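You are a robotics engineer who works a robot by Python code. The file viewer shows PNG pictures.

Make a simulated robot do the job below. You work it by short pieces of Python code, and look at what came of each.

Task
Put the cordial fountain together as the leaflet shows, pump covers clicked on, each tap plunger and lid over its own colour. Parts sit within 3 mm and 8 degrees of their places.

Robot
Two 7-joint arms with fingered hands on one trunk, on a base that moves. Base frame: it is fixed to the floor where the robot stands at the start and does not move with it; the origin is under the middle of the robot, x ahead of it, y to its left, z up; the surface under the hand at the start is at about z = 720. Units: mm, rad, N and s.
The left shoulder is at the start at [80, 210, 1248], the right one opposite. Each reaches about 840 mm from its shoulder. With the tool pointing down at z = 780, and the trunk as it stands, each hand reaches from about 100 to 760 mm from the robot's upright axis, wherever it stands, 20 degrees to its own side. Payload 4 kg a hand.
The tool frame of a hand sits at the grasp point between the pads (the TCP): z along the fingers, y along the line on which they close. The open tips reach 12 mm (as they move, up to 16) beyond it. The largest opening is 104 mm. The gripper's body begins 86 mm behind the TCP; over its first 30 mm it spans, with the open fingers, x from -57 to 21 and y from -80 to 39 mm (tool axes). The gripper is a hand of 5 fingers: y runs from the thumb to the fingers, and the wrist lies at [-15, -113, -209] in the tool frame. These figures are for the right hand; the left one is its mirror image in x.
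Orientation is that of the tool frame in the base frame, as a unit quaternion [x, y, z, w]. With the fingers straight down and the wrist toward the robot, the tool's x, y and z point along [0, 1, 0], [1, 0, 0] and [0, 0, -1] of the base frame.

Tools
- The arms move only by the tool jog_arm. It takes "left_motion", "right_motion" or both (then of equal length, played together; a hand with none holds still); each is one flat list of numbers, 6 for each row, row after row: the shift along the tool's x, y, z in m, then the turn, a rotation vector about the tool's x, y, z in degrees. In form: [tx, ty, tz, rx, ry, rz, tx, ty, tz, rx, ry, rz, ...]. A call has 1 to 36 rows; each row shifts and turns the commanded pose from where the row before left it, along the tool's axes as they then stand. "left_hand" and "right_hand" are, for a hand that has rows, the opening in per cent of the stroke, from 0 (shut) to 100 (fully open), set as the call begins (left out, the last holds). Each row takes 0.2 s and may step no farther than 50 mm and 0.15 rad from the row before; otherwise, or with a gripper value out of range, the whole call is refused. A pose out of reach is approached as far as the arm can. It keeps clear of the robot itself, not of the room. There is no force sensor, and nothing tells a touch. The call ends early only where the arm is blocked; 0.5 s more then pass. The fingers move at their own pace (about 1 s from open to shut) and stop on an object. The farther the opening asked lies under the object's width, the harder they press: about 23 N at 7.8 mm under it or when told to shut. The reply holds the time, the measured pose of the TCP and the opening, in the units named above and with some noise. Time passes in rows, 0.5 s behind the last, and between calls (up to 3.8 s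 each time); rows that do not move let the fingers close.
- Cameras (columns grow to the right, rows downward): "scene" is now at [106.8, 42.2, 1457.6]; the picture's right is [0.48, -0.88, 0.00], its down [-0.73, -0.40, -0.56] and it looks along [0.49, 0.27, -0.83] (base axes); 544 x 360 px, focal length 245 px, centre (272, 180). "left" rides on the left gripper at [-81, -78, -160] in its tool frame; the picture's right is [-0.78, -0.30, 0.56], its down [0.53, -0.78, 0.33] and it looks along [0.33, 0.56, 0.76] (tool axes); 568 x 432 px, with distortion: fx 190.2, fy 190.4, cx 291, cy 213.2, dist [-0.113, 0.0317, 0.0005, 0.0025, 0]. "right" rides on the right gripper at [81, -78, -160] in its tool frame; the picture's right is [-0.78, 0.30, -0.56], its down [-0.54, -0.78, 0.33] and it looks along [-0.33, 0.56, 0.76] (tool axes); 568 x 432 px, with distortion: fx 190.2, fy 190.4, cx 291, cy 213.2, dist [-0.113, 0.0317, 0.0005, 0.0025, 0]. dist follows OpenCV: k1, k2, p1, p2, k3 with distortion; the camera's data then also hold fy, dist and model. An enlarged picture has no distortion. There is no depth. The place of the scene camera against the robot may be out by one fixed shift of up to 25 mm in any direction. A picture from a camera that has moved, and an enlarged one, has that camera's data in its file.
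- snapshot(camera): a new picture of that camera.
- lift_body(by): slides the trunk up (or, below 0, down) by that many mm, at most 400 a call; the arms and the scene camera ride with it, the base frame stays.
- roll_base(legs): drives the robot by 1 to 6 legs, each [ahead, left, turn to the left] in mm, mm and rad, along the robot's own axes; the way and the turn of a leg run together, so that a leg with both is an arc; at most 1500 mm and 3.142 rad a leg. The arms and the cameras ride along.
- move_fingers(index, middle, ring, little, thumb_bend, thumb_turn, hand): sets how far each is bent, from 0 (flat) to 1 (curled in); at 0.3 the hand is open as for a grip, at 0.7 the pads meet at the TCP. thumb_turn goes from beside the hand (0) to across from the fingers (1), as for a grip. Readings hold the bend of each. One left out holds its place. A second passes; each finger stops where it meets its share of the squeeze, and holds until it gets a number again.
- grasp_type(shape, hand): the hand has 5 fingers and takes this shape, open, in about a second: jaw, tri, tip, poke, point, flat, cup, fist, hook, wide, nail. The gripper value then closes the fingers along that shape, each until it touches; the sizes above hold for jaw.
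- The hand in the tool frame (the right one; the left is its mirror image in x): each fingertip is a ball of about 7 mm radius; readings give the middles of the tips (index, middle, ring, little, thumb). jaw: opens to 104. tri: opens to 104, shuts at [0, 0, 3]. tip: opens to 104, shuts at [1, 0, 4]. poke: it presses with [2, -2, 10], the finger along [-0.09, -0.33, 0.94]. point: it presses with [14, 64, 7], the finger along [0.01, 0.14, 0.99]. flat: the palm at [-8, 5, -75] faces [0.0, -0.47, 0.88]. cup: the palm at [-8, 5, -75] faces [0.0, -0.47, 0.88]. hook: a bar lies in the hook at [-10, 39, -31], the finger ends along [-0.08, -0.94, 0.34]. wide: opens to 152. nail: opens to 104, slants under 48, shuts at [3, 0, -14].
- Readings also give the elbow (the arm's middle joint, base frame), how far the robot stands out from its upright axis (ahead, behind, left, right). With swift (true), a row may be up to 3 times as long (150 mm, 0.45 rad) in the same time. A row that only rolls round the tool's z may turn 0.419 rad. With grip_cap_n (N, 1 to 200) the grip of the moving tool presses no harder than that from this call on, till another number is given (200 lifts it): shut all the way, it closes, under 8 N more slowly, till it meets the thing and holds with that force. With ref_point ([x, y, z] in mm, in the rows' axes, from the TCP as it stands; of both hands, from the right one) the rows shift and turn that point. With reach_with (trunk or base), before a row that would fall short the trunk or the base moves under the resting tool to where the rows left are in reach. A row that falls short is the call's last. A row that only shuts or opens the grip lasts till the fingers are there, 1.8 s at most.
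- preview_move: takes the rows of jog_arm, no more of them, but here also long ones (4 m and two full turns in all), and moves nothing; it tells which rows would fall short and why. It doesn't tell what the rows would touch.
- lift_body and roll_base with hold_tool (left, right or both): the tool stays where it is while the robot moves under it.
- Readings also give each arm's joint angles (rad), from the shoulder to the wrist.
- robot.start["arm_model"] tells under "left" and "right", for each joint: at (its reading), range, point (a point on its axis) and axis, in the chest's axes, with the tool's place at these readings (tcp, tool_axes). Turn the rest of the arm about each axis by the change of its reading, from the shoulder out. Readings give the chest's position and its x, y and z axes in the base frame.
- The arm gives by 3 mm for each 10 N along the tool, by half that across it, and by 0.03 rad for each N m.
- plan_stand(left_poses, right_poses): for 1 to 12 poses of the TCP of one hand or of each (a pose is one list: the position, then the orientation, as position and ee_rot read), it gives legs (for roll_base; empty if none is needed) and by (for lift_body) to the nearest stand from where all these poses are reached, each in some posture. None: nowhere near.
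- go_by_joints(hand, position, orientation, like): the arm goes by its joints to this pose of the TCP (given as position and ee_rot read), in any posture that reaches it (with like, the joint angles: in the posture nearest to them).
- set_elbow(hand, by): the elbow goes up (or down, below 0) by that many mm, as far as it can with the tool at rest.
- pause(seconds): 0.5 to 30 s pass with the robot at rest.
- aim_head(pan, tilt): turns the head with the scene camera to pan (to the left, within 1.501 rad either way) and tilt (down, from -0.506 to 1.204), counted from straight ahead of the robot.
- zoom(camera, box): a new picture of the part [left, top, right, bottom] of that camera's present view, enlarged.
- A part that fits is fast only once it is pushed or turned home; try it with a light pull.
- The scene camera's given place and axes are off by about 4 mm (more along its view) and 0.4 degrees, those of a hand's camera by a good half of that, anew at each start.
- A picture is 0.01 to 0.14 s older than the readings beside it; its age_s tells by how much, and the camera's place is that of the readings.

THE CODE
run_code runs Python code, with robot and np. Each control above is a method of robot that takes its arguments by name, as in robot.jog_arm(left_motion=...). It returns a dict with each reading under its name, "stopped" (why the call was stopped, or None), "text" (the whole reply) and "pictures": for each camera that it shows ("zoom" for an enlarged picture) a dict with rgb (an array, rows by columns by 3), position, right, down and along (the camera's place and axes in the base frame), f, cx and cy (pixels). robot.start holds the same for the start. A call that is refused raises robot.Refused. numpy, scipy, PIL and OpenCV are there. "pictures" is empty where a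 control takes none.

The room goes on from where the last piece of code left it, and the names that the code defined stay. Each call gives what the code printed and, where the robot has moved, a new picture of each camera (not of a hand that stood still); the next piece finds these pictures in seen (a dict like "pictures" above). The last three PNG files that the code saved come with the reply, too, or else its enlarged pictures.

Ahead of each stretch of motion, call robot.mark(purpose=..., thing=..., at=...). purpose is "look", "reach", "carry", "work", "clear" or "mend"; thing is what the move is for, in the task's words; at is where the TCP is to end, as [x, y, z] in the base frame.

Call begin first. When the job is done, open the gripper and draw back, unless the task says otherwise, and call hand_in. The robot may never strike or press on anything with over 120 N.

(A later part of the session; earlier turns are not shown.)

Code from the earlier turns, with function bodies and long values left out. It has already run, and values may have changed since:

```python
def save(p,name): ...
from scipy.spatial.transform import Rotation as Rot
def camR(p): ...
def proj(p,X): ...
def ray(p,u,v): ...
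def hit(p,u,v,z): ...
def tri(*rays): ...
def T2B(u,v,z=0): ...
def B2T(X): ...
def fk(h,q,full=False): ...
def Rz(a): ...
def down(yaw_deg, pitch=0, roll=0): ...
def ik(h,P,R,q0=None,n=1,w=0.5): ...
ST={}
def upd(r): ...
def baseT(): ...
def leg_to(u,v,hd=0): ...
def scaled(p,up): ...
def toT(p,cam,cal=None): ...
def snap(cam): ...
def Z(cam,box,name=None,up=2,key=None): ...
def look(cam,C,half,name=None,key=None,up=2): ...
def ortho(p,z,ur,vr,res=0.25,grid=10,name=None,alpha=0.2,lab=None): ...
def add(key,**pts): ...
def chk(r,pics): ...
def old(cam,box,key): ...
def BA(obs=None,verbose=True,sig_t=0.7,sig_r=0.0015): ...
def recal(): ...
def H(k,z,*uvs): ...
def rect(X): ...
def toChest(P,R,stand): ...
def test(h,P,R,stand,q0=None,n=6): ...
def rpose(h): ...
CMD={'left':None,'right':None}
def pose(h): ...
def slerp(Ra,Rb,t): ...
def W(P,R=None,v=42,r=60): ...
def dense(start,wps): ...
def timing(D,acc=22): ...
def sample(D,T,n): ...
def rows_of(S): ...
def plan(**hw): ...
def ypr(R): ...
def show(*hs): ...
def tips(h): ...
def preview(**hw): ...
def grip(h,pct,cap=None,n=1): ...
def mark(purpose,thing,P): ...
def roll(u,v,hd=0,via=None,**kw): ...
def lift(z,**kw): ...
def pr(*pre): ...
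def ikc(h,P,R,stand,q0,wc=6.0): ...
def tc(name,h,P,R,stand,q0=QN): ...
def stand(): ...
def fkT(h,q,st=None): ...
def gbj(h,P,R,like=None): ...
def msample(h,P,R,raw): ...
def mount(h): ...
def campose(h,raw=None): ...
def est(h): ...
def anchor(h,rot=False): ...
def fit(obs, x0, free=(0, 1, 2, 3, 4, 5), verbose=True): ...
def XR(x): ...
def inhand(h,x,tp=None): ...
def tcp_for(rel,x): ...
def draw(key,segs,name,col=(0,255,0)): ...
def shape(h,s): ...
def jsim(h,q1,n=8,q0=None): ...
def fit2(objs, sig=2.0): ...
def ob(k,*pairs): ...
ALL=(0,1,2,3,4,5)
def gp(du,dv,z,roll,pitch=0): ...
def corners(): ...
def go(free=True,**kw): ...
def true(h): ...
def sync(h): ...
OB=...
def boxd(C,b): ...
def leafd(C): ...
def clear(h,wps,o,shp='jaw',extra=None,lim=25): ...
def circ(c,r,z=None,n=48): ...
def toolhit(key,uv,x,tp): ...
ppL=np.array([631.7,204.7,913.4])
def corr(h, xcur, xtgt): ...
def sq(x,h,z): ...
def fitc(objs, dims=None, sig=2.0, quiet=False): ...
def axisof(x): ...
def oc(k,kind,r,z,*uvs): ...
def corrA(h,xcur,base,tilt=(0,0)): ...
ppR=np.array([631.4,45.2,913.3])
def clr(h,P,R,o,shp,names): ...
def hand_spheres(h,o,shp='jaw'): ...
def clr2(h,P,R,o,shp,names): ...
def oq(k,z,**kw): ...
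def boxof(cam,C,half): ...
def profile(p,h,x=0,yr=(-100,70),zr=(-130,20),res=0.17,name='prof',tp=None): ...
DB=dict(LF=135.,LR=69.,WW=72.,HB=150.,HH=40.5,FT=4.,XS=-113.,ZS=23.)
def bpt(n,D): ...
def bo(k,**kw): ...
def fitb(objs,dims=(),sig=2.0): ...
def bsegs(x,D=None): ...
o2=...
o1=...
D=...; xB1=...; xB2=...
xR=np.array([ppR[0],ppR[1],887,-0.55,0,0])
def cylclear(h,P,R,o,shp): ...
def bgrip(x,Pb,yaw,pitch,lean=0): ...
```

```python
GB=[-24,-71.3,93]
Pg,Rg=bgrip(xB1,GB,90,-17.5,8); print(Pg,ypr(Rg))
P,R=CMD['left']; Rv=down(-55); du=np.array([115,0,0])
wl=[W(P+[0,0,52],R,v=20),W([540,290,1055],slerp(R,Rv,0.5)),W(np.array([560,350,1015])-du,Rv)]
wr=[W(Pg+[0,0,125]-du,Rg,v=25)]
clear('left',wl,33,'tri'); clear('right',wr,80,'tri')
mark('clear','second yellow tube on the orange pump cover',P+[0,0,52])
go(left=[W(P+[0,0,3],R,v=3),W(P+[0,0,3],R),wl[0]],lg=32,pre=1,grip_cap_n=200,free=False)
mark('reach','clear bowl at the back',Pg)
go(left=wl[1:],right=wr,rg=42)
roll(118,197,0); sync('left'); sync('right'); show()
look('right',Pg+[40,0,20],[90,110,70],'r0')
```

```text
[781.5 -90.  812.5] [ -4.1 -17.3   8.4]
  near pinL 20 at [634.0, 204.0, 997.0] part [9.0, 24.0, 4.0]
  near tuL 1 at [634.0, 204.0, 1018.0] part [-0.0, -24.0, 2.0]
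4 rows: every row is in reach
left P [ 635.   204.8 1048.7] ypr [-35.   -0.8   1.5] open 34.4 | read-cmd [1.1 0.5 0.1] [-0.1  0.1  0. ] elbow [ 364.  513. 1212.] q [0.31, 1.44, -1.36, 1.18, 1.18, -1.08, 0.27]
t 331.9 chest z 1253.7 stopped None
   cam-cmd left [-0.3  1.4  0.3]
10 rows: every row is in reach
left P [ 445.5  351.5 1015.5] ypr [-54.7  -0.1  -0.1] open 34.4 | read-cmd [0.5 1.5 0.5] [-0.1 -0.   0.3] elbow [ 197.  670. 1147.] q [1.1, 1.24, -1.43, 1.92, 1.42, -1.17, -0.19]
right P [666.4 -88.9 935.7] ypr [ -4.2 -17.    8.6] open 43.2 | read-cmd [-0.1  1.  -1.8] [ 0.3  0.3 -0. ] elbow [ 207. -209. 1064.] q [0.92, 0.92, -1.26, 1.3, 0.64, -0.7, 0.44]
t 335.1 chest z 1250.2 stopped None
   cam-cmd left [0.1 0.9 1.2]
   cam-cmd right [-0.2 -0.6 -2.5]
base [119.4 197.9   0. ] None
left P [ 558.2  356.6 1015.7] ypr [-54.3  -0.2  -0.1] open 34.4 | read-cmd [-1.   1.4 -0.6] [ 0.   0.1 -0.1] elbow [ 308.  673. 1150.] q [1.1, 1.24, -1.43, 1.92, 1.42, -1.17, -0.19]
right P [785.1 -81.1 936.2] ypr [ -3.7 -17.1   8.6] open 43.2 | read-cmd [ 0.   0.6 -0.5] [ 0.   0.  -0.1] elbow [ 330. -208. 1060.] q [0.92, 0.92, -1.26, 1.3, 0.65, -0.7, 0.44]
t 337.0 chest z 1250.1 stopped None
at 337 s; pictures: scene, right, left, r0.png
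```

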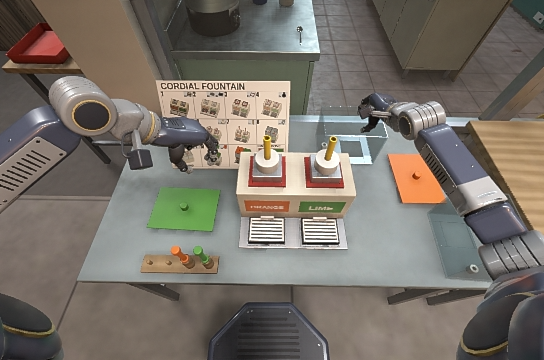

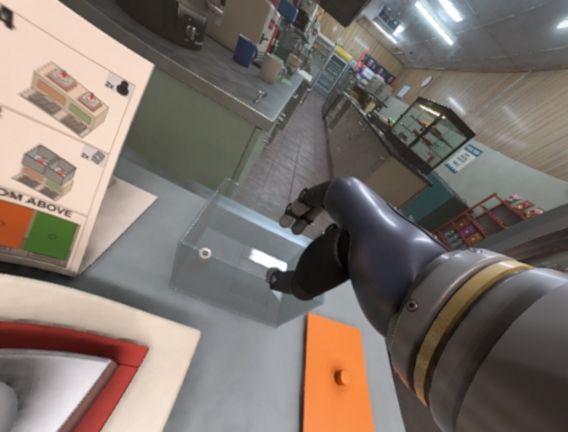

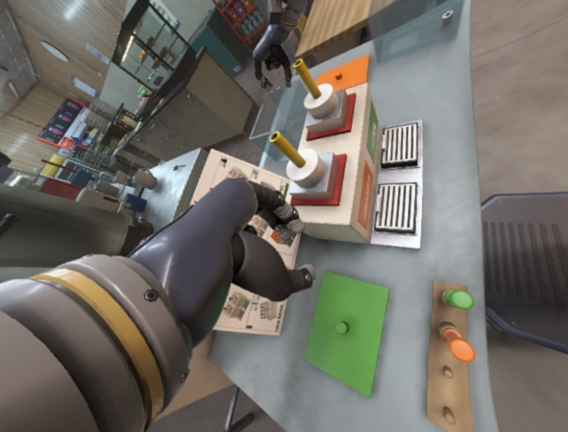

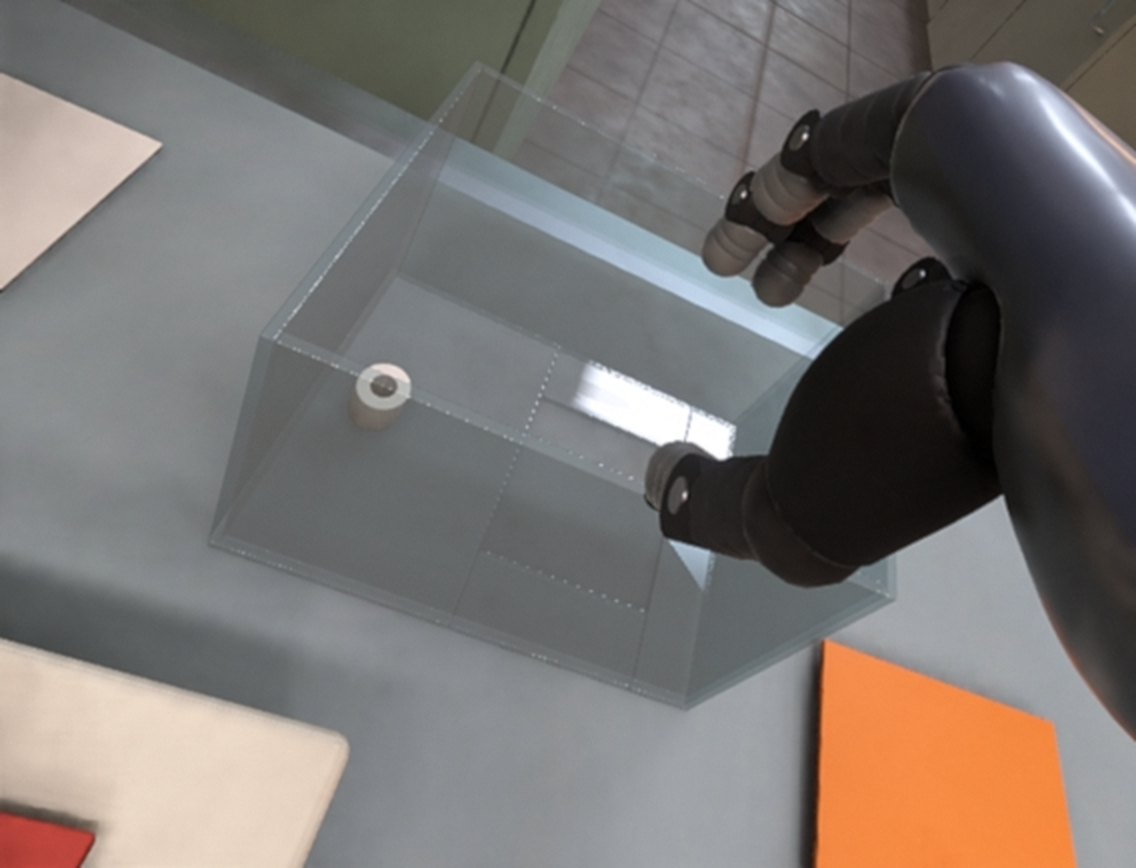

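```python
look('scene',[853,-83,795],[78,105,78],'s0')
o1=bo('r0',tFR=(261,337),tFL=(477,62),bFR=(208,544),bBR=(687,710),tBR=(897,600),seat=(384,385),hFR=(485,552),hBR=(647,611),hFL=(542,396))
(x,),_=fitb([(o1,xB1,(0,1,2,3))]); draw('r0',bsegs(xB1),'d1'); draw('s0',bsegs(xB1),'d2')
```

```text
fit [ 853.2 -116.5  719.8  -91.4    0.     0. ]
{}
res [('r0', 'tFR', 1), ('r0', 'tFL', 0), ('r0', 'bFR', 2), ('r0', 'bBR', 1), ('r0', 'tBR', 1), ('r0', 'seat', 1), ('r0', 'hFR', 6), ('r0', 'hBR', 2), ('r0', 'hFL', 2)] shifts {'r0': [-0.0, -0.0, 0.0]}
at 337 s; pictures: s0.png, d1.png, d2.png
```

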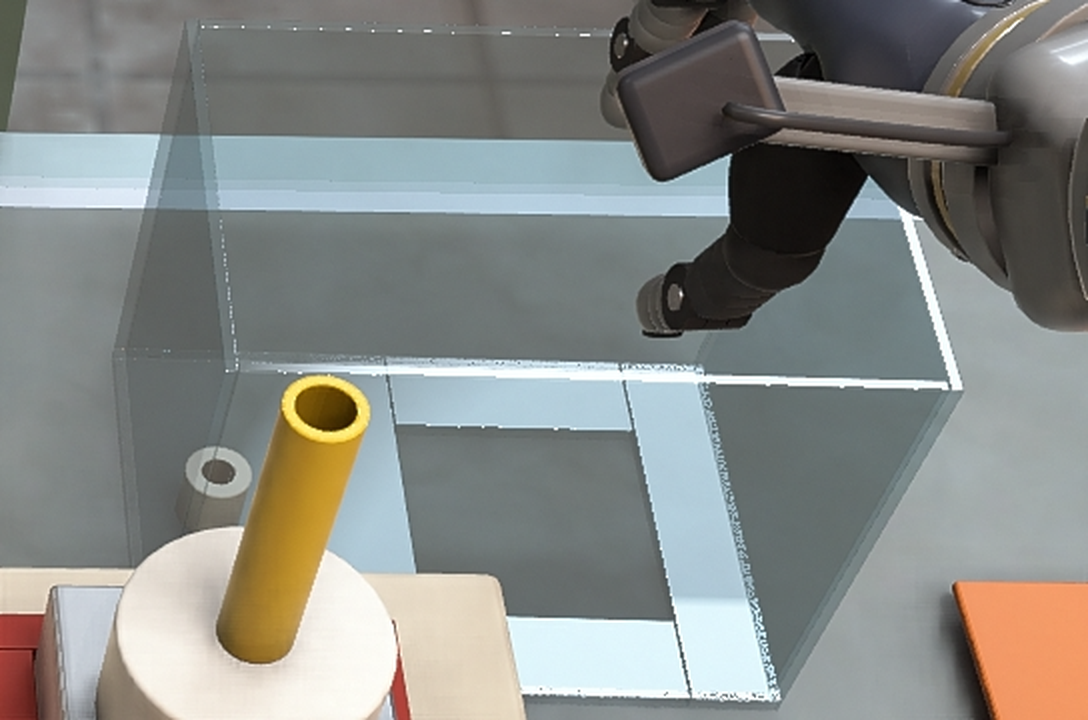

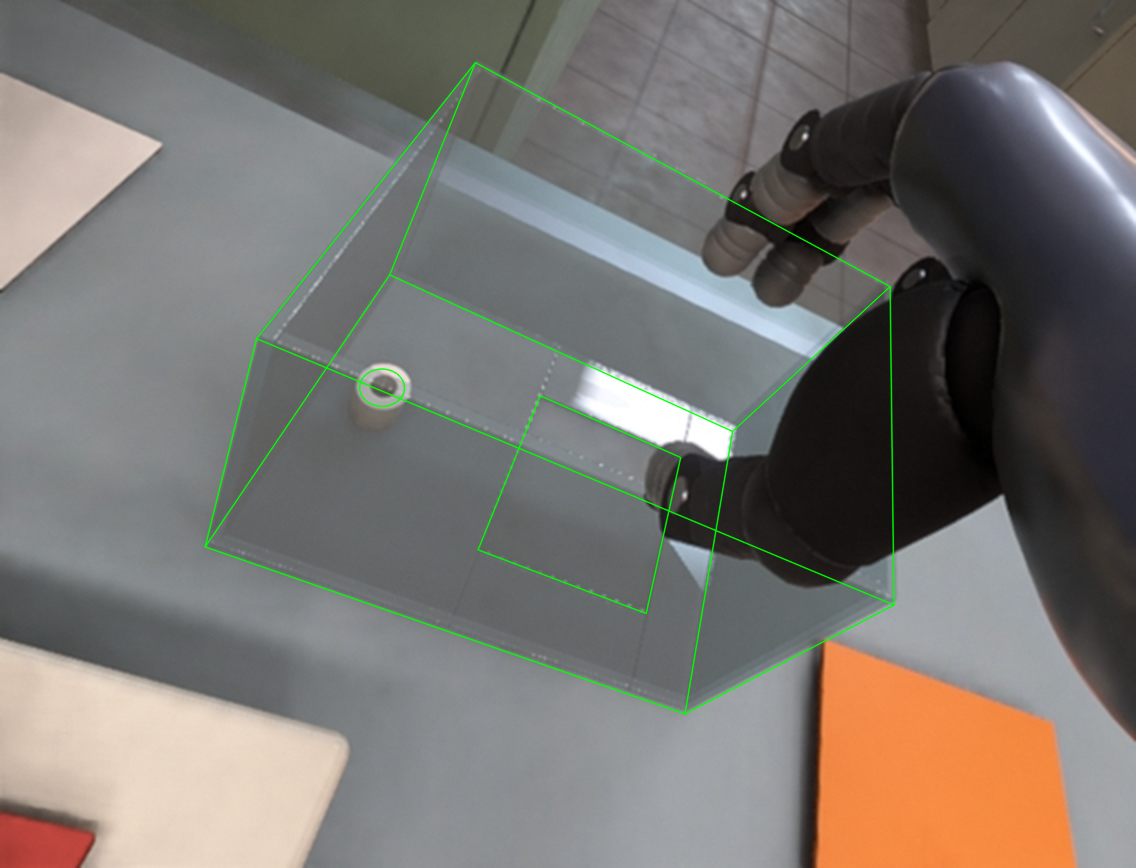

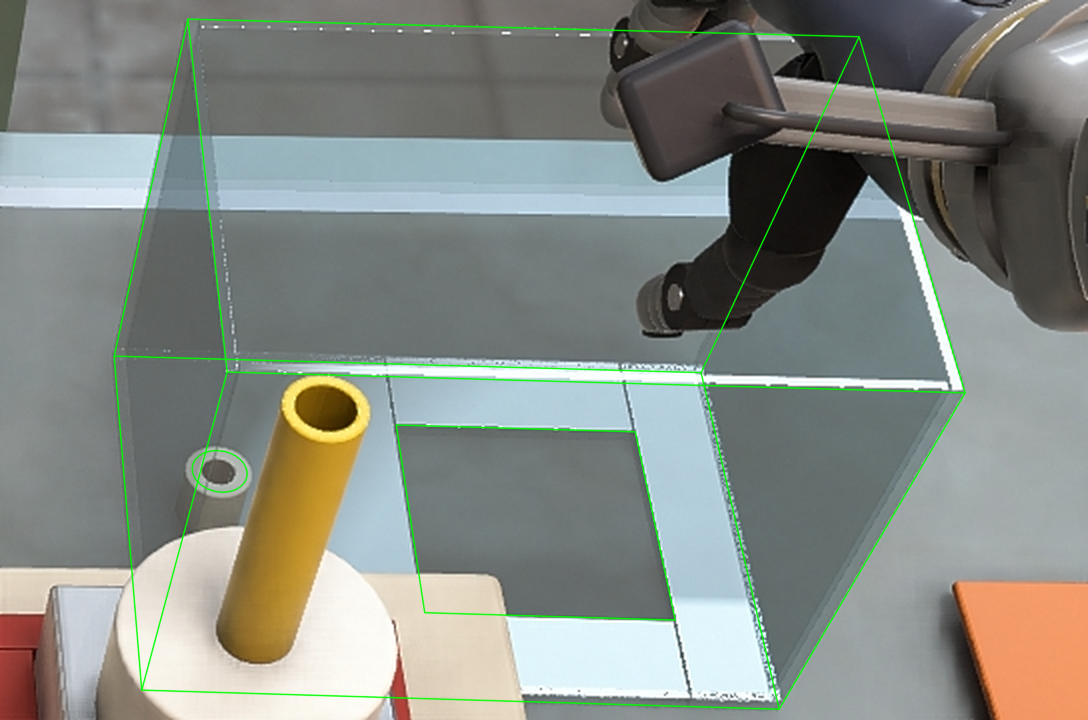

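```python
def fing(h,**kw):
    r=upd(robot.move_fingers(hand=h,**kw)); print(ST[h+'_bend'],ST[h+'_fingertips'],r['stopped']); return r
xB1=np.array([852.8,-116.3,719.6,-91.5,0,0]); GB=[-24,-70.8,93]
Pg,Rg=bgrip(xB1,GB,90,-17.5,8)
mark('reach','clear bowl at the back',Pg)
fing('right',ring=0.52,little=0.52)
go(right=[W(Pg+[2,0,85],Rg,v=20),W(Pg+[2,0,20],Rg,v=22),W(Pg,Rg,v=8)])
print(ST['right_bend'],ST['right_fingertips'])
look('right',Pg+[0,0,25],[45,50,45],'r0'); look('left',Pg+[0,0,45],[55,55,60],'l0'); look('scene',Pg+[-30,20,70],[110,90,90],'s0')
```

```text
[0.53, 0.53, 0.82, 0.83, 0.53, 1.0] [[8.8, 28.4, 3.7], [-9.3, 29.4, 4.0], [-25.8, 0.9, -32.0], [-37.6, -0.9, -41.8], [0.2, -30.1, 2.3]] None
9 rows: every row is in reach
right P [781.1 -91.7 815.8] ypr [ -3.2 -16.9   6.5] open 43.6 | read-cmd [-1.5 -1.3  3.2] [-1.7  0.5  0.3] elbow [ 318. -181. 1030.] q [0.86, 0.77, -1.3, 1.02, 0.58, -0.41, 0.36]
t 340.6 chest z 1249.8 stopped None
   cam-cmd right [ 2.2 -0.5 -1.7]
[0.53, 0.53, 0.57, 0.79, 0.55, 1.0] [[8.8, 28.4, 3.7], [-9.3, 29.4, 4.0], [-26.8, 26.4, -2.8], [-37.1, 2.9, -35.3], [0.2, -30.1, 2.3]]
at 341 s; pictures: scene, right, r0.png, l0.png, s0.png
```

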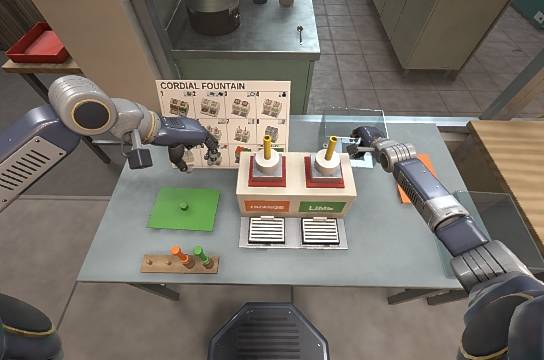

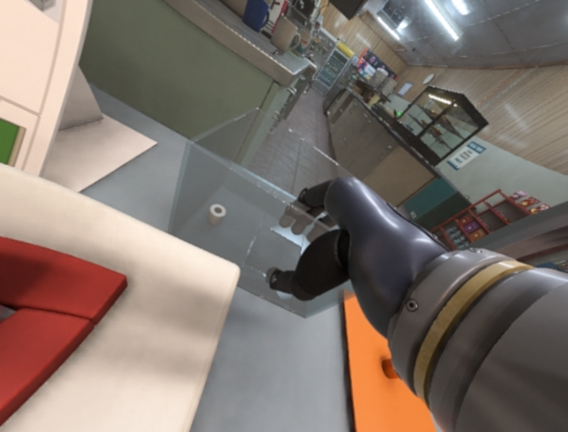

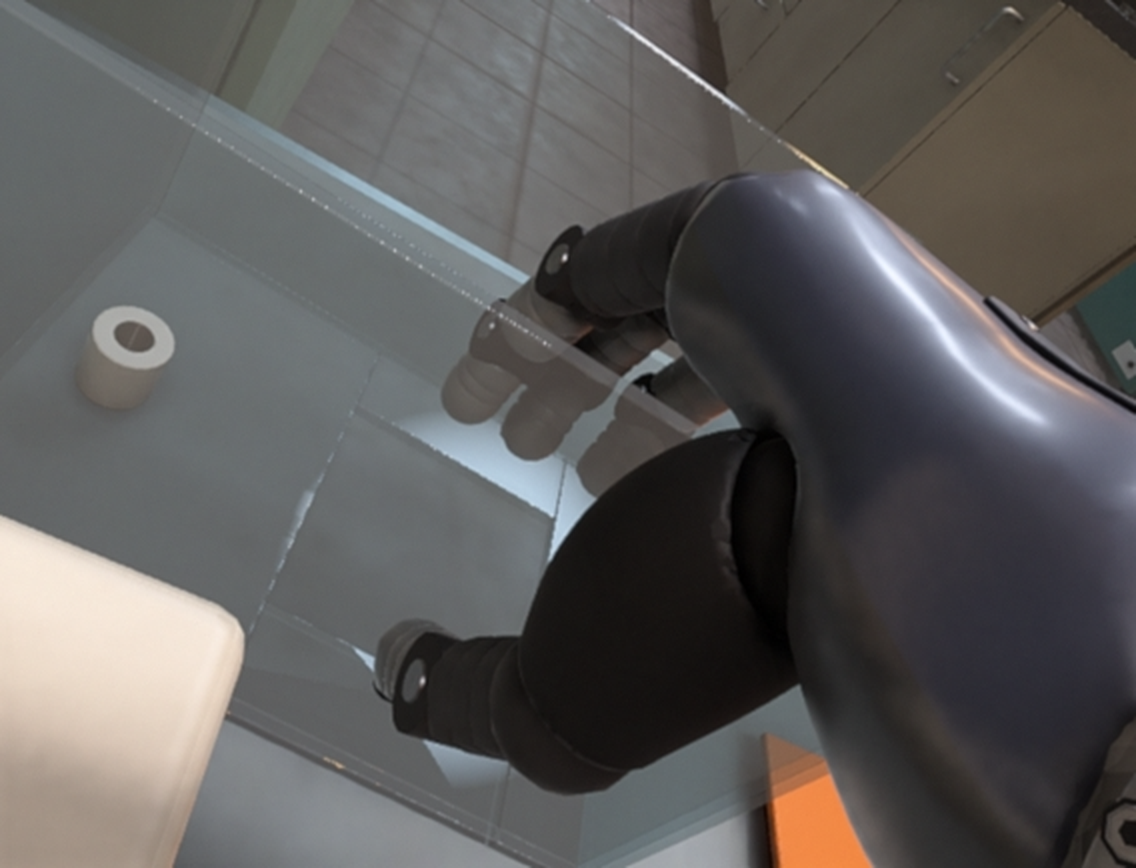

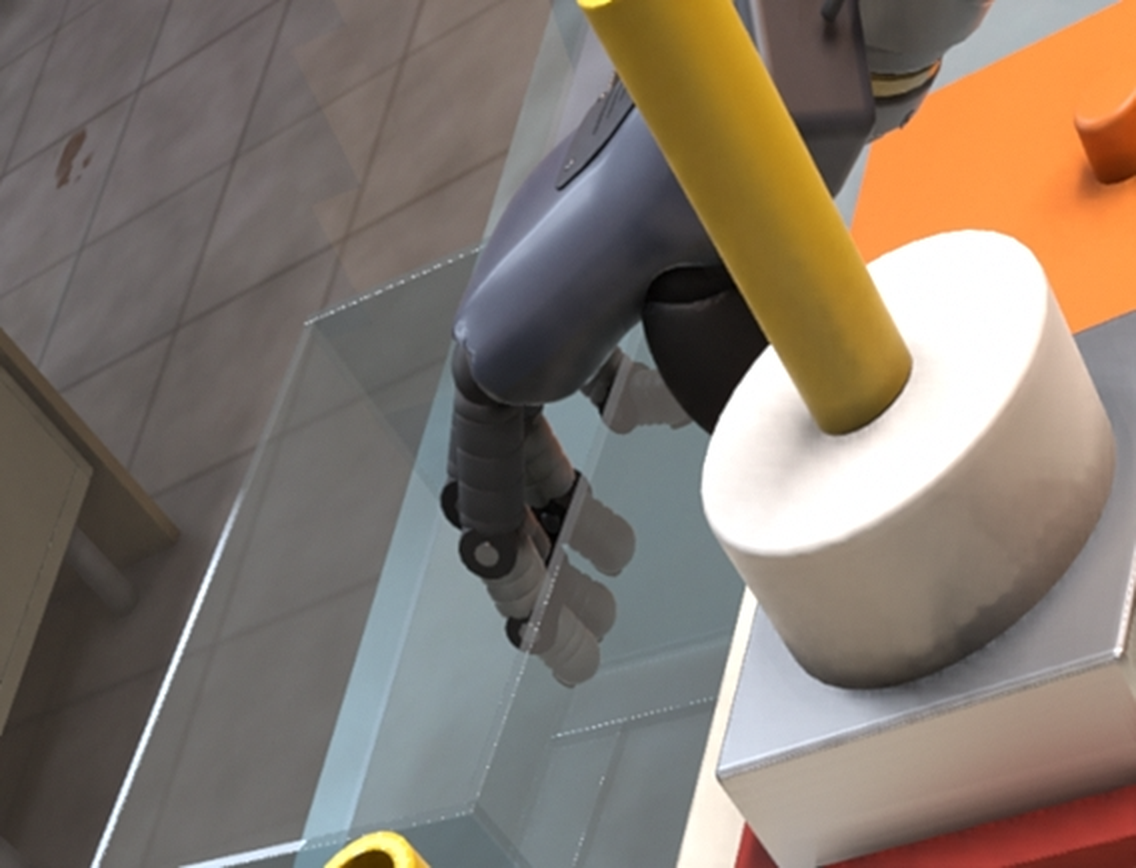

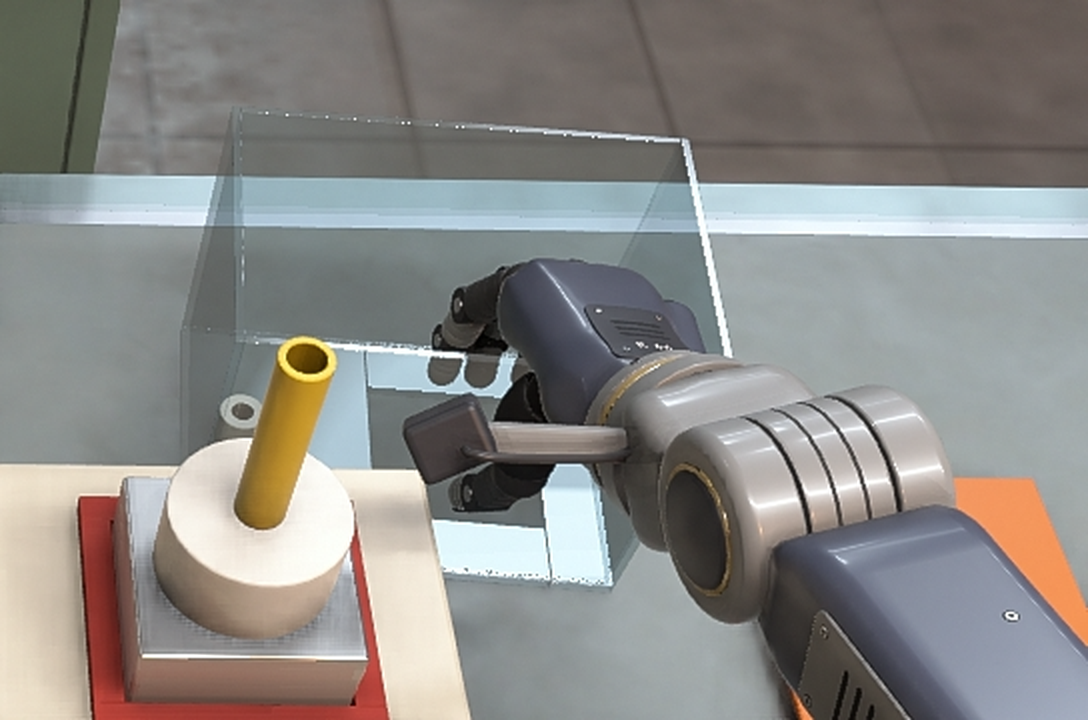

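```python
look('right',[853,-83,795],[78,105,78],'r0')
o1=bo('s0',tFL=(233,107),tBL=(690,138),bBR=(613,590),bFL=(181,329),tFR=(236,342),seat=(239,411))
(x,),_=fitb([(o1,xB1,ALL)]); (x,),_=fitb([(o1,xB1,(0,1,3))]); draw('r0',bsegs(x),'d1'); draw('s0',bsegs(x),'d2')
```

```text
fit [ 837.7 -117.8  720.8  -95.5   -0.     0.1]
{}
res [('s0', 'tFL', 2), ('s0', 'tBL', 1), ('s0', 'bBR', 1), ('s0', 'bFL', 1), ('s0', 'tFR', 1), ('s0', 'seat', 3)] shifts {'s0': [0.0, 0.0, 0.0]}
fit [ 838.  -118.   719.6  -95.5    0.     0. ]
{}
res [('s0', 'tFL', 2), ('s0', 'tBL', 1), ('s0', 'bBR', 2), ('s0', 'bFL', 2), ('s0', 'tFR', 0), ('s0', 'seat', 3)] shifts {'s0': [0.0, -0.0, -0.6]}
at 341 s; pictures: r0.png, d1.png, d2.png
```

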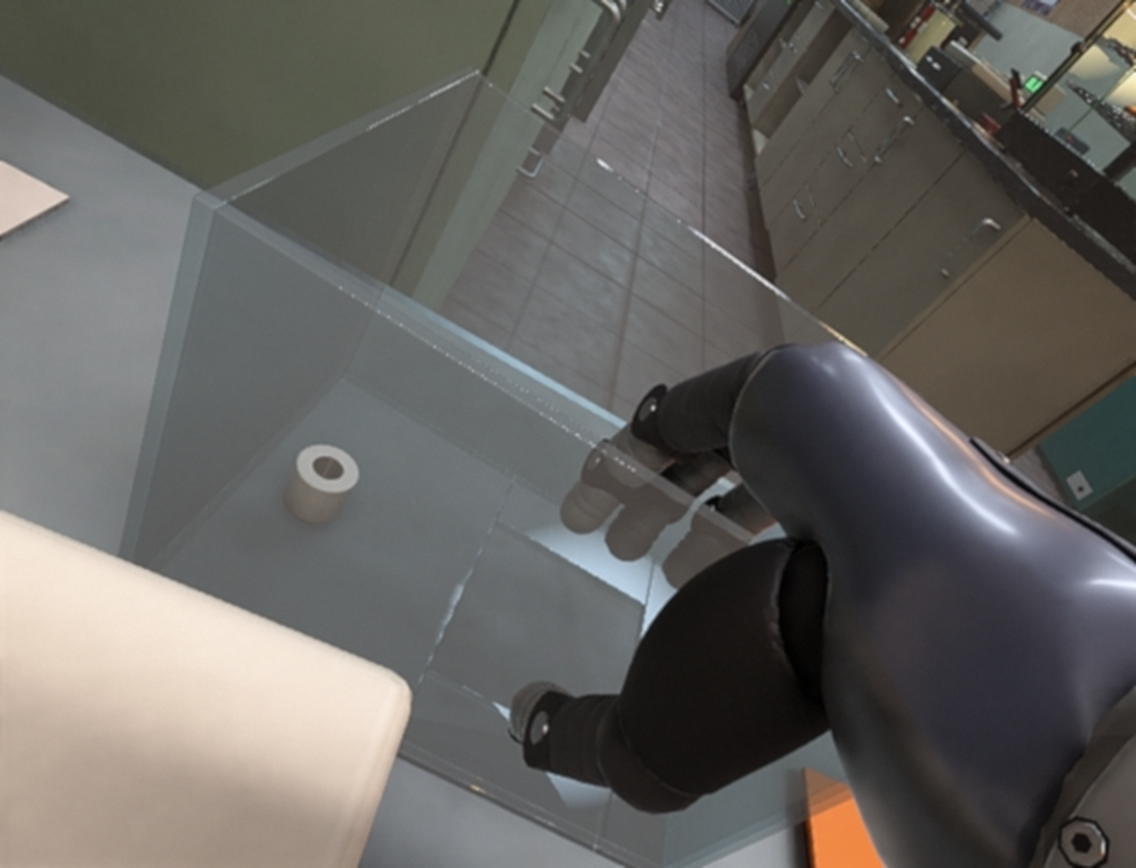

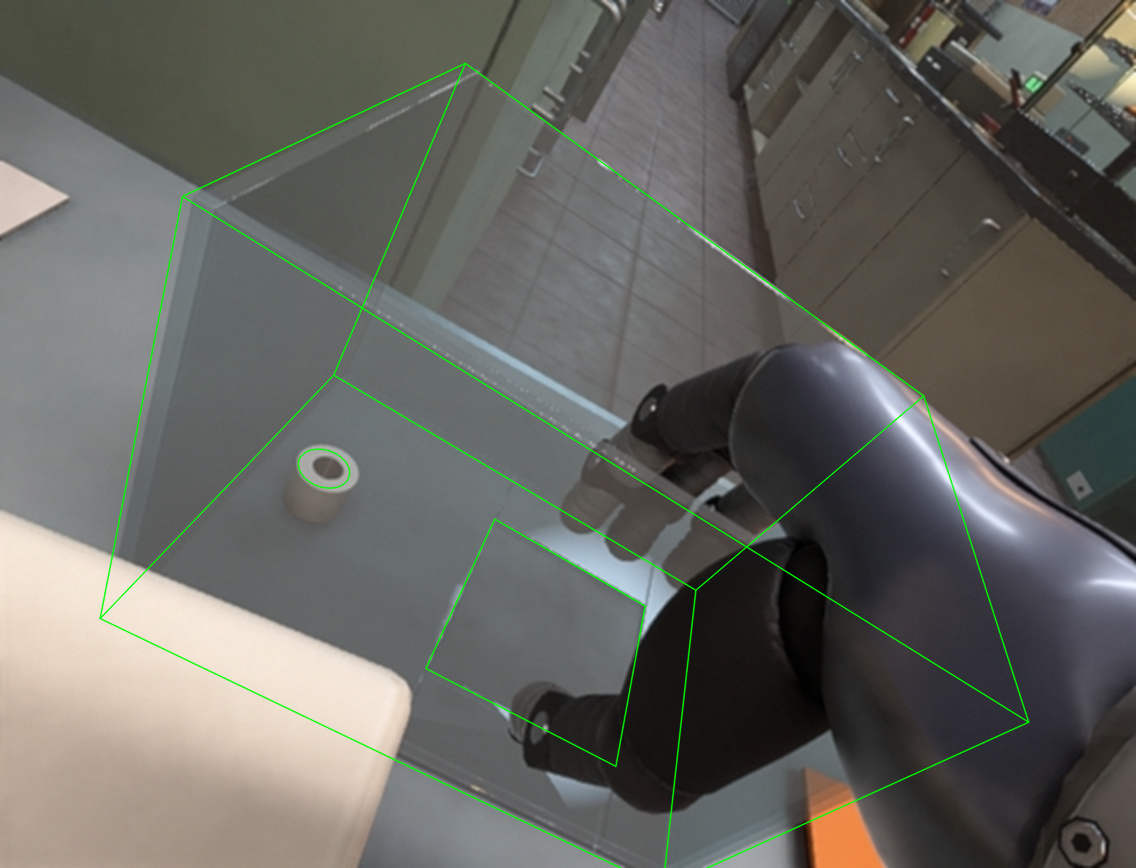

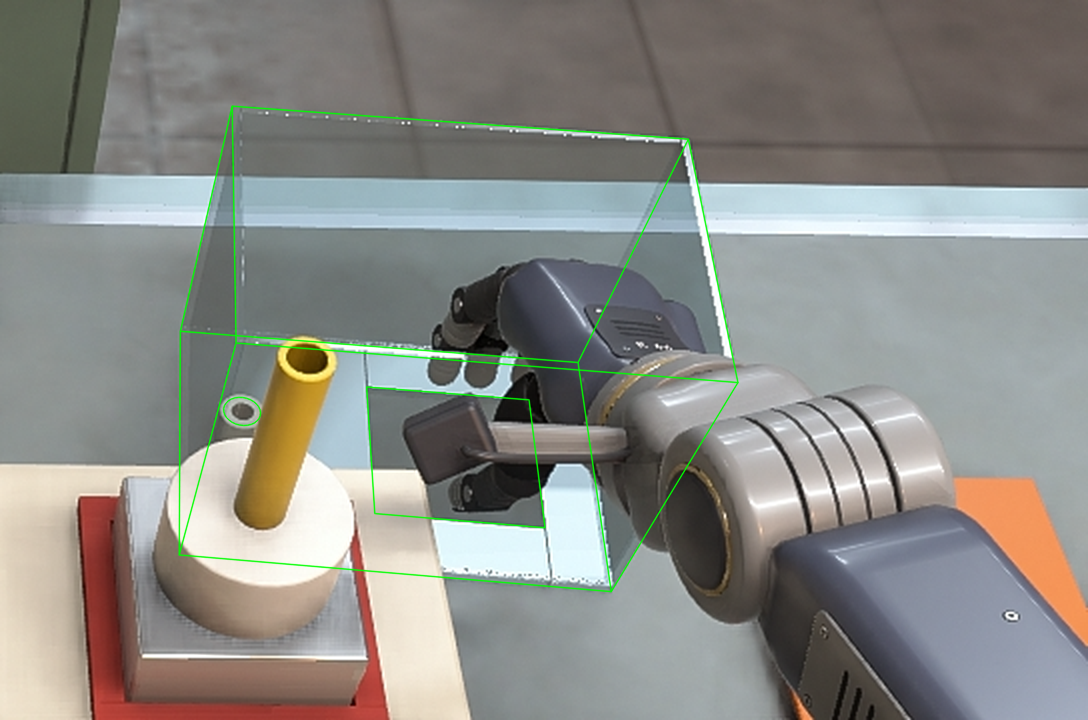

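```python
xB1=np.array([837.8,-118.3,719.6,-95.5,0,0]); p,r=XR(xB1); print((tips('right')-p)@r)
GB=[-22,-70.8,93]; Pg,Rg=bgrip(xB1,GB,90,-17.5,8); print(Pg,cylclear('right',Pg,Rg,40,'jaw'),clr2('right',Pg,Rg,43,'jaw',['body','platR']))
P,R=CMD['right']; mark('mend','clear bowl at the back',P+[0,0,25])
go(right=[W(P+[0,0,25],R,v=10)],post=3,free=False)
print(ST['right_bend'],ST['right_fingertips'])
look('scene',Pg+[-30,20,70],[110,90,90],'s0'); look('right',[853,-83,795],[78,105,78],'r0')
```

```text
[[-31.3 -31.4 101.9]
 [-13.4 -29.1  99.9]
 [  4.9 -32.6 103.6]
 [ 20.1 -63.5 126.6]
 [-20.4 -87.1  85.3]]
[769.4 -89.6 812.6] {'coverR': (3, [86, -86, -171]), 'tubeR': (22, [86, -86, -171]), 'coverL': (159, [86, -86, -171]), 'tubeL': (181, [86, -86, -171])} {'body': (29, [0, -52, -90]), 'platR': (24, [86, -86, -171])}
right P [784.8 -89.9 836.4] ypr [ -3.9 -17.4   8.6] open 44.3 | read-cmd [ 2.2  0.6 -1.2] [ 0.2 -0.1  0.1] elbow [ 320. -183. 1036.] q [0.88, 0.78, -1.3, 1.08, 0.61, -0.45, 0.35]
t 342.4 chest z 1250.7 stopped None
   cam-cmd right [ 2.5 -0.2 -0.4]
[0.53, 0.53, 0.52, 0.7, 0.55, 1.0] [[8.8, 28.4, 3.7], [-9.3, 29.4, 4.0], [-28.0, 30.8, -0.4], [-40.7, 15.6, -19.6], [0.2, -30.1, 2.3]]
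at 342 s; pictures: scene, right, s0.png, r0.png
```

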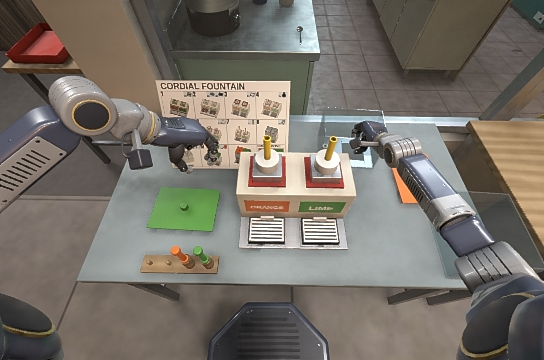

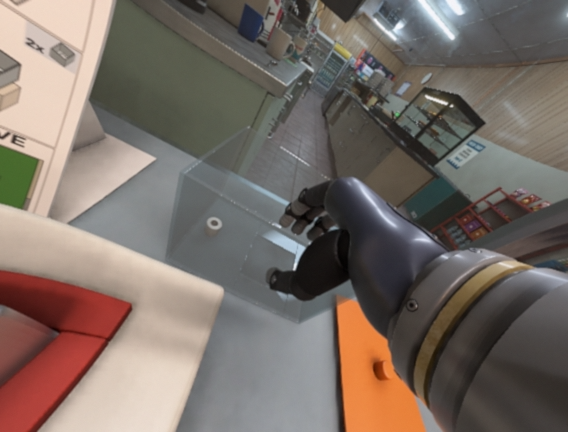

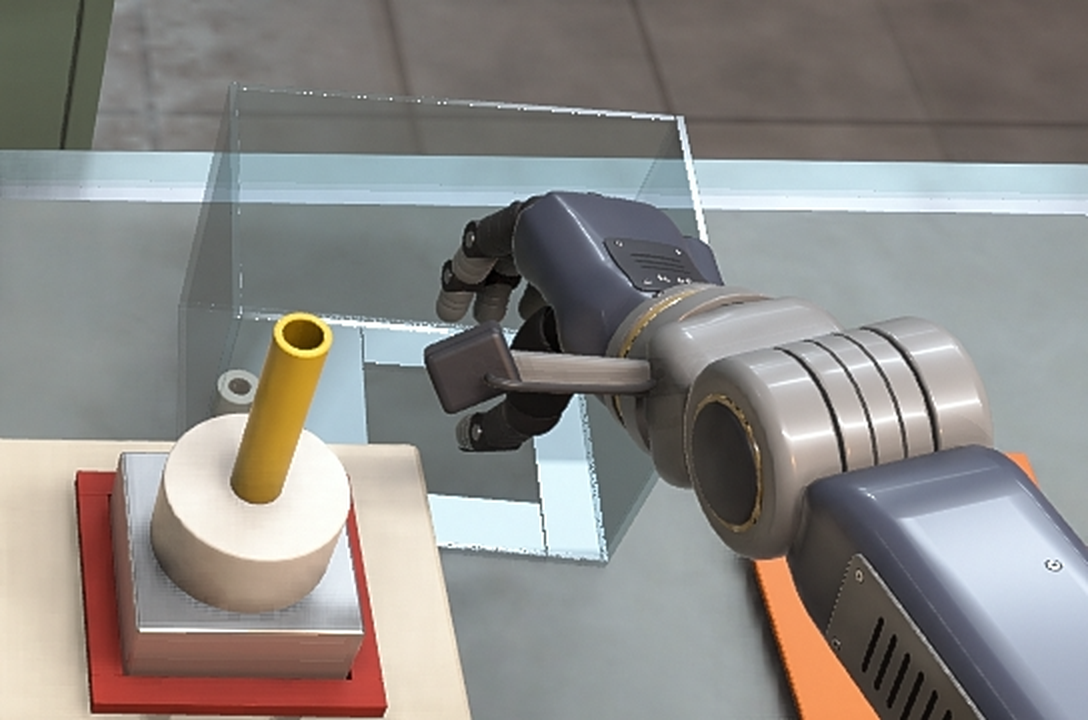

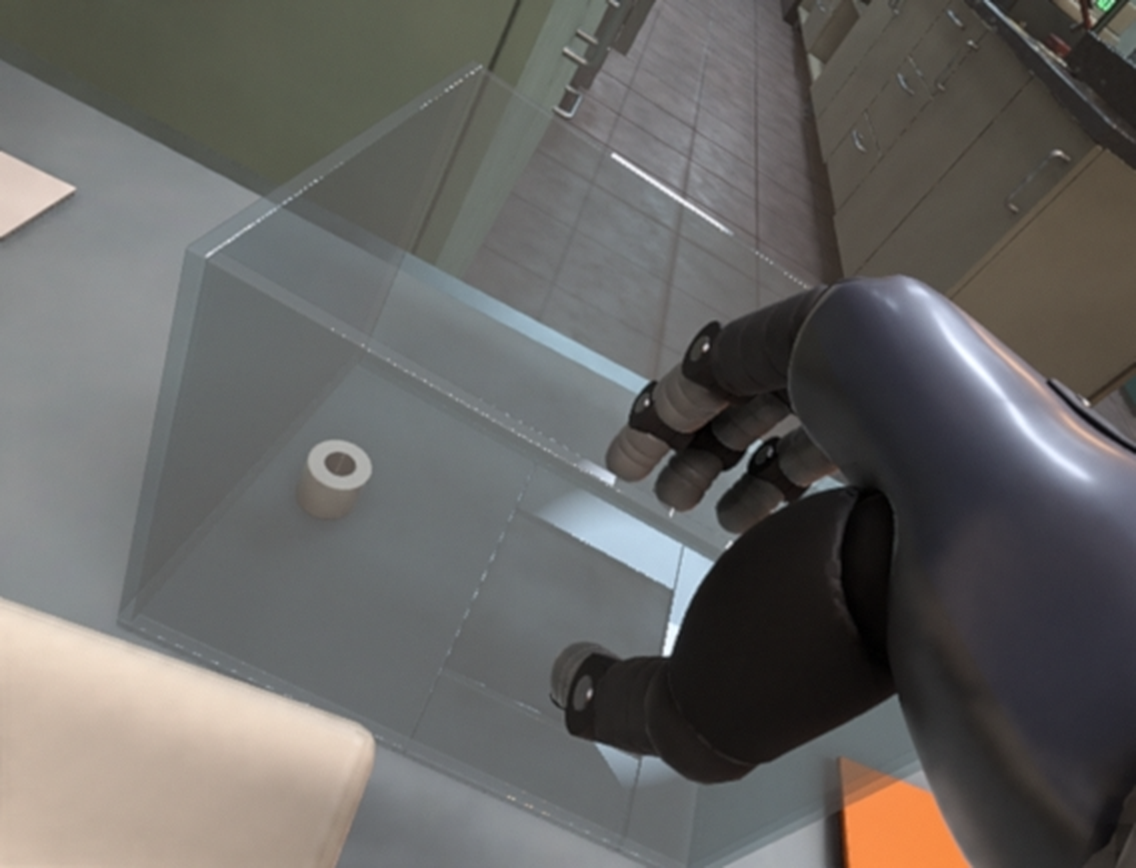

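```python
GB=[-17,-70.8,93]; Pg,Rg=bgrip(xB1,GB,90,-17.5,8); print(Pg,cylclear('right',Pg,Rg,40,'jaw')['coverR'])
mark('reach','clear bowl at the back',Pg)
Pc=Pg-[1.5,0,0]
go(right=[W(Pc+[2,0,22],Rg,v=5,r=15),W(Pc,Rg,v=6)])
print(ST['right_bend'],ST['right_fingertips']); p,r=XR(xB1); print((tips('right')-p)@r)
look('scene',Pg+[-30,20,70],[110,90,90],'s0'); look('right',Pg+[0,0,25],[45,50,45],'r0'); look('left',Pg+[0,0,45],[55,55,60],'l0'); draw('s0',bsegs(xB1),'s0')
```

```text
[769.  -94.6 812.6] (8, [86, -86, -171])
7 rows: every row is in reach
right P [769.3 -94.9 812.9] ypr [ -7.7 -17.4   8.2] open 44.3 | read-cmd [ 1.9 -0.3  0.3] [-0.2 -0.   0.2] elbow [ 300. -167. 1016.] q [0.91, 0.69, -1.26, 1.09, 0.42, -0.44, 0.46]
t 344.2 chest z 1251.0 stopped None
   cam-cmd right [ 1.  -0.4  1.4]
[0.53, 0.53, 0.52, 0.5, 0.52, 1.0] [[8.8, 28.4, 3.7], [-9.3, 29.4, 4.0], [-28.0, 30.8, -0.4], [-43.2, 36.1, -12.2], [0.2, -30.1, 2.3]]
[[-24.9 -42.3  99.5]
 [ -7.  -41.1  97. ]
 [ 12.2 -41.   99.1]
 [ 29.  -39.5 109.7]
 [-18.4 -98.4  82.2]]
at 344 s; pictures: scene, right, r0.png, l0.png, s0.png
```

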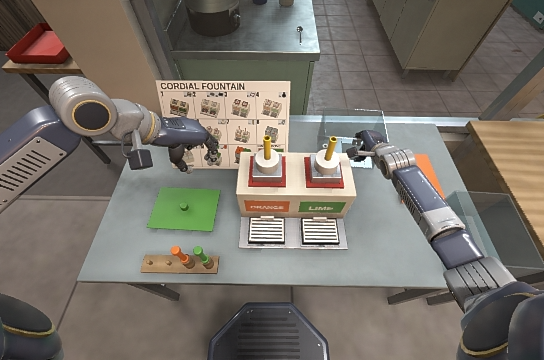

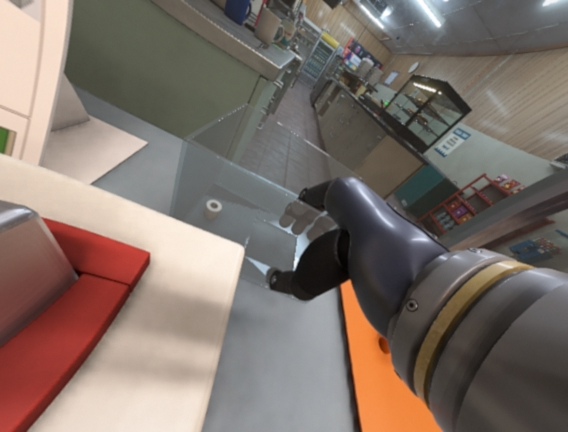

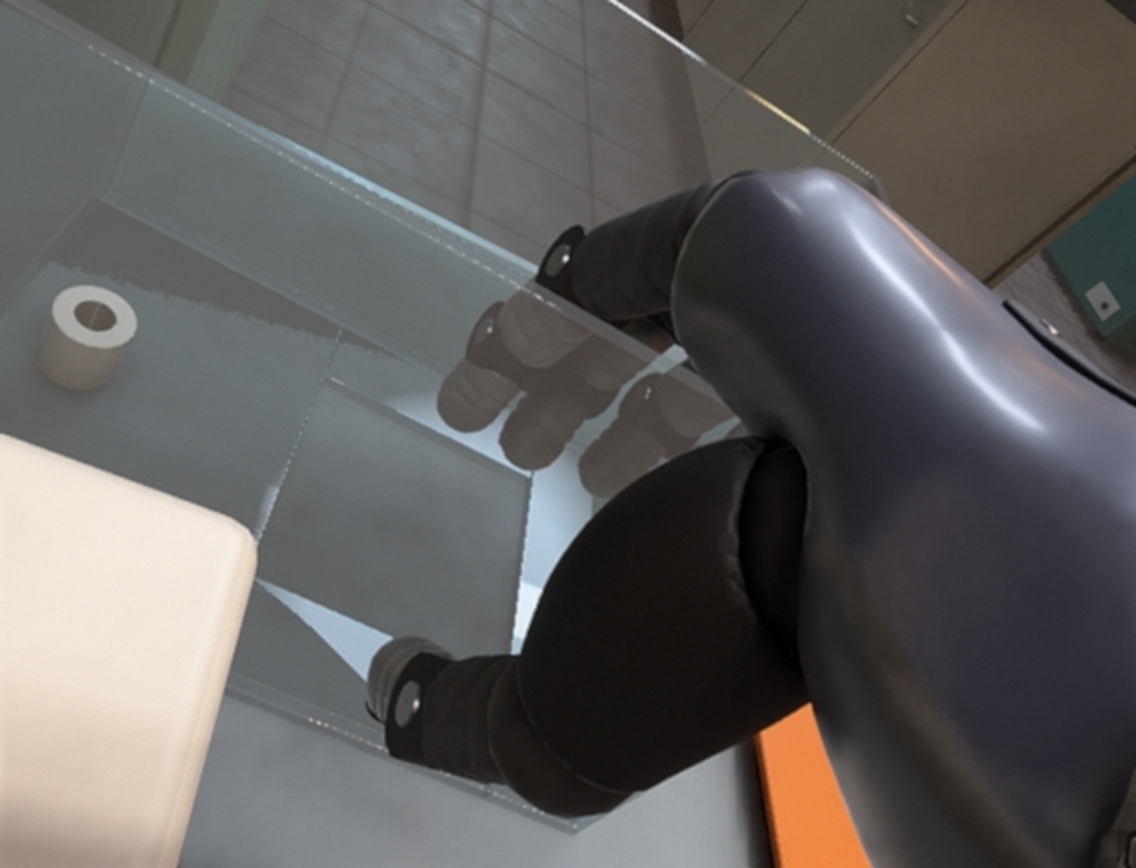

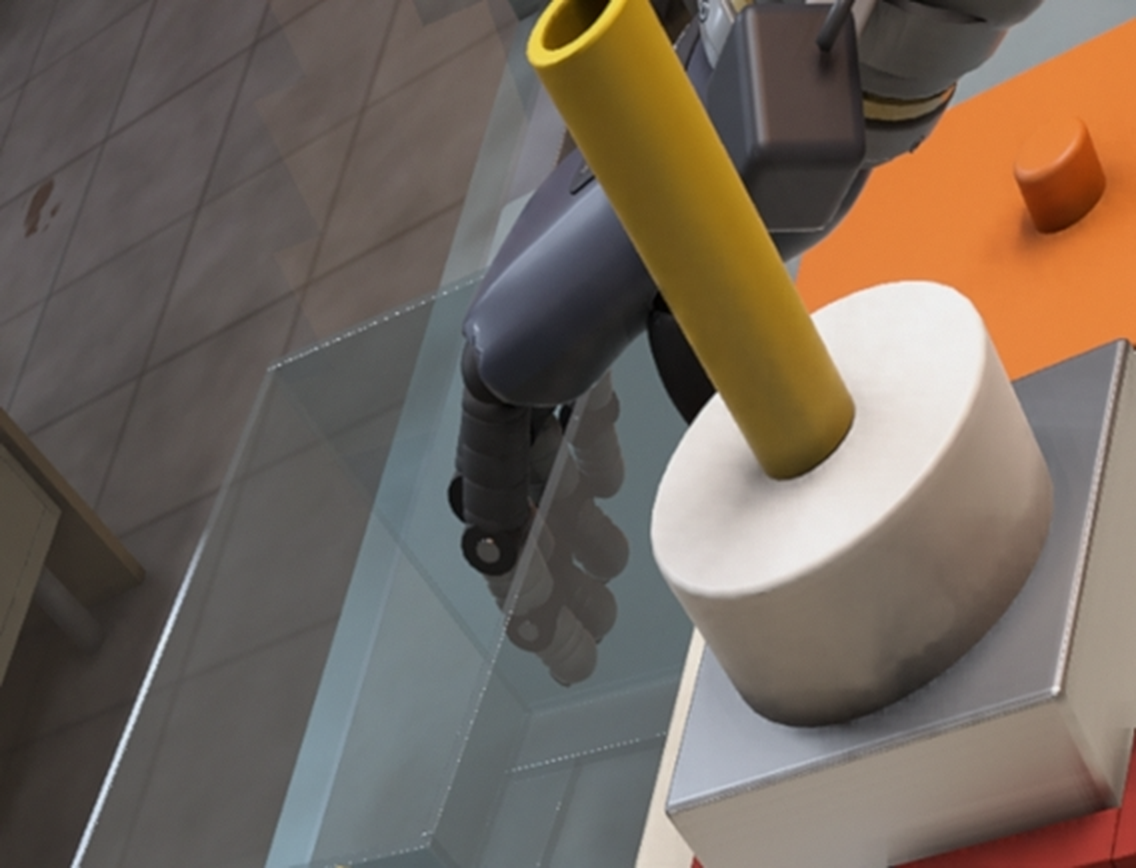

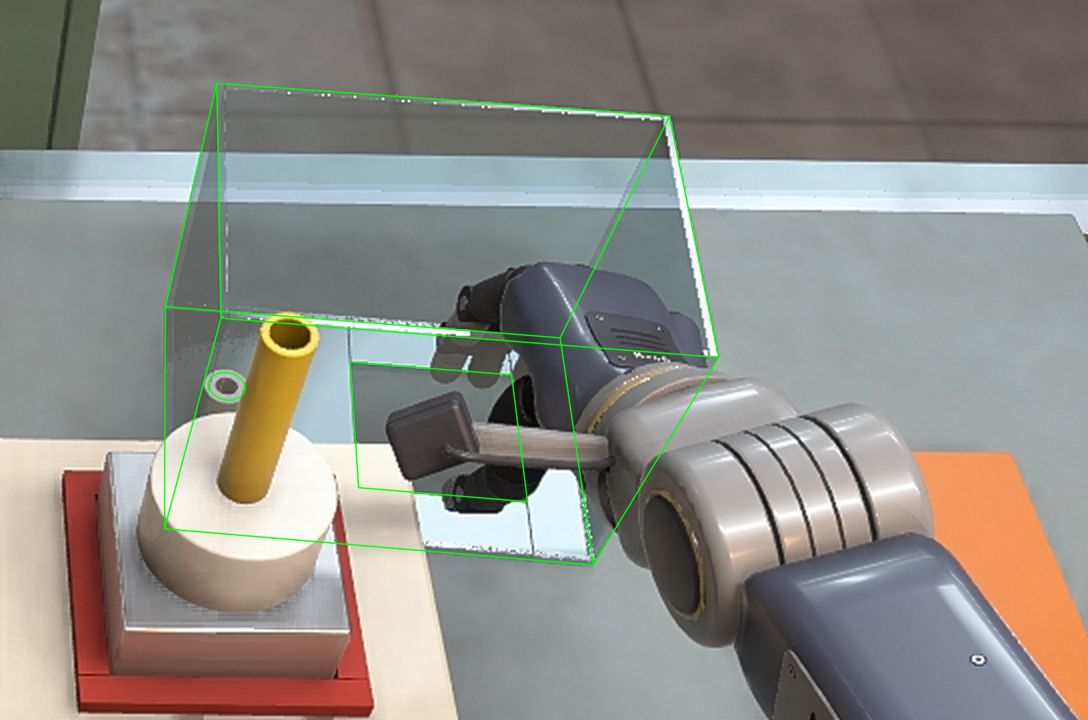

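```python
fing('right',index=0.76,middle=0.76,thumb_bend=0.76,ring=0.62,little=0.62)
upd(robot.jog_arm(right_motion=[0.]*6*4,grip_cap_n=200)); show('right'); print(ST['right_bend'],ST['right_fingertips'])
p,r=XR(xB1); print((tips('right')-p)@r)
look('scene',Pg+[-30,20,70],[110,90,90],'s0'); look('right',Pg+[0,0,25],[45,50,45],'r0'); look('left',Pg+[0,0,45],[55,55,60],'l0'); draw('s0',bsegs(xB1),'s0')
```

```text
[0.71, 0.71, 0.62, 0.58, 0.72, 1.0] [[6.2, 9.3, 1.3], [-9.9, 9.1, -1.0], [-27.8, 17.6, -0.2], [-44.8, 25.0, -11.1], [3.0, -5.6, 1.7]] None
right P [767.7 -94.3 814. ] ypr [ -7.4 -17.1   8.1] open 0.2 | read-cmd [0.3 0.3 1.4] [-0.3  0.2  0.6] elbow [ 299. -171. 1015.] q [0.91, 0.69, -1.26, 1.09, 0.43, -0.45, 0.45]
t 346.3 chest z 1250.4 stopped None
[0.71, 0.71, 0.62, 0.58, 0.72, 1.0] [[6.2, 9.3, 1.3], [-9.9, 9.1, -1.0], [-27.8, 17.6, -0.2], [-44.8, 25.0, -11.1], [3.0, -5.6, 1.7]]
[[-23.2 -62.8  96.7]
 [ -7.  -63.6  96.7]
 [ 10.9 -55.   96. ]
 [ 29.4 -51.  106.3]
 [-20.6 -76.9  91.5]]
at 346 s; pictures: scene, right, r0.png, l0.png, s0.png
```

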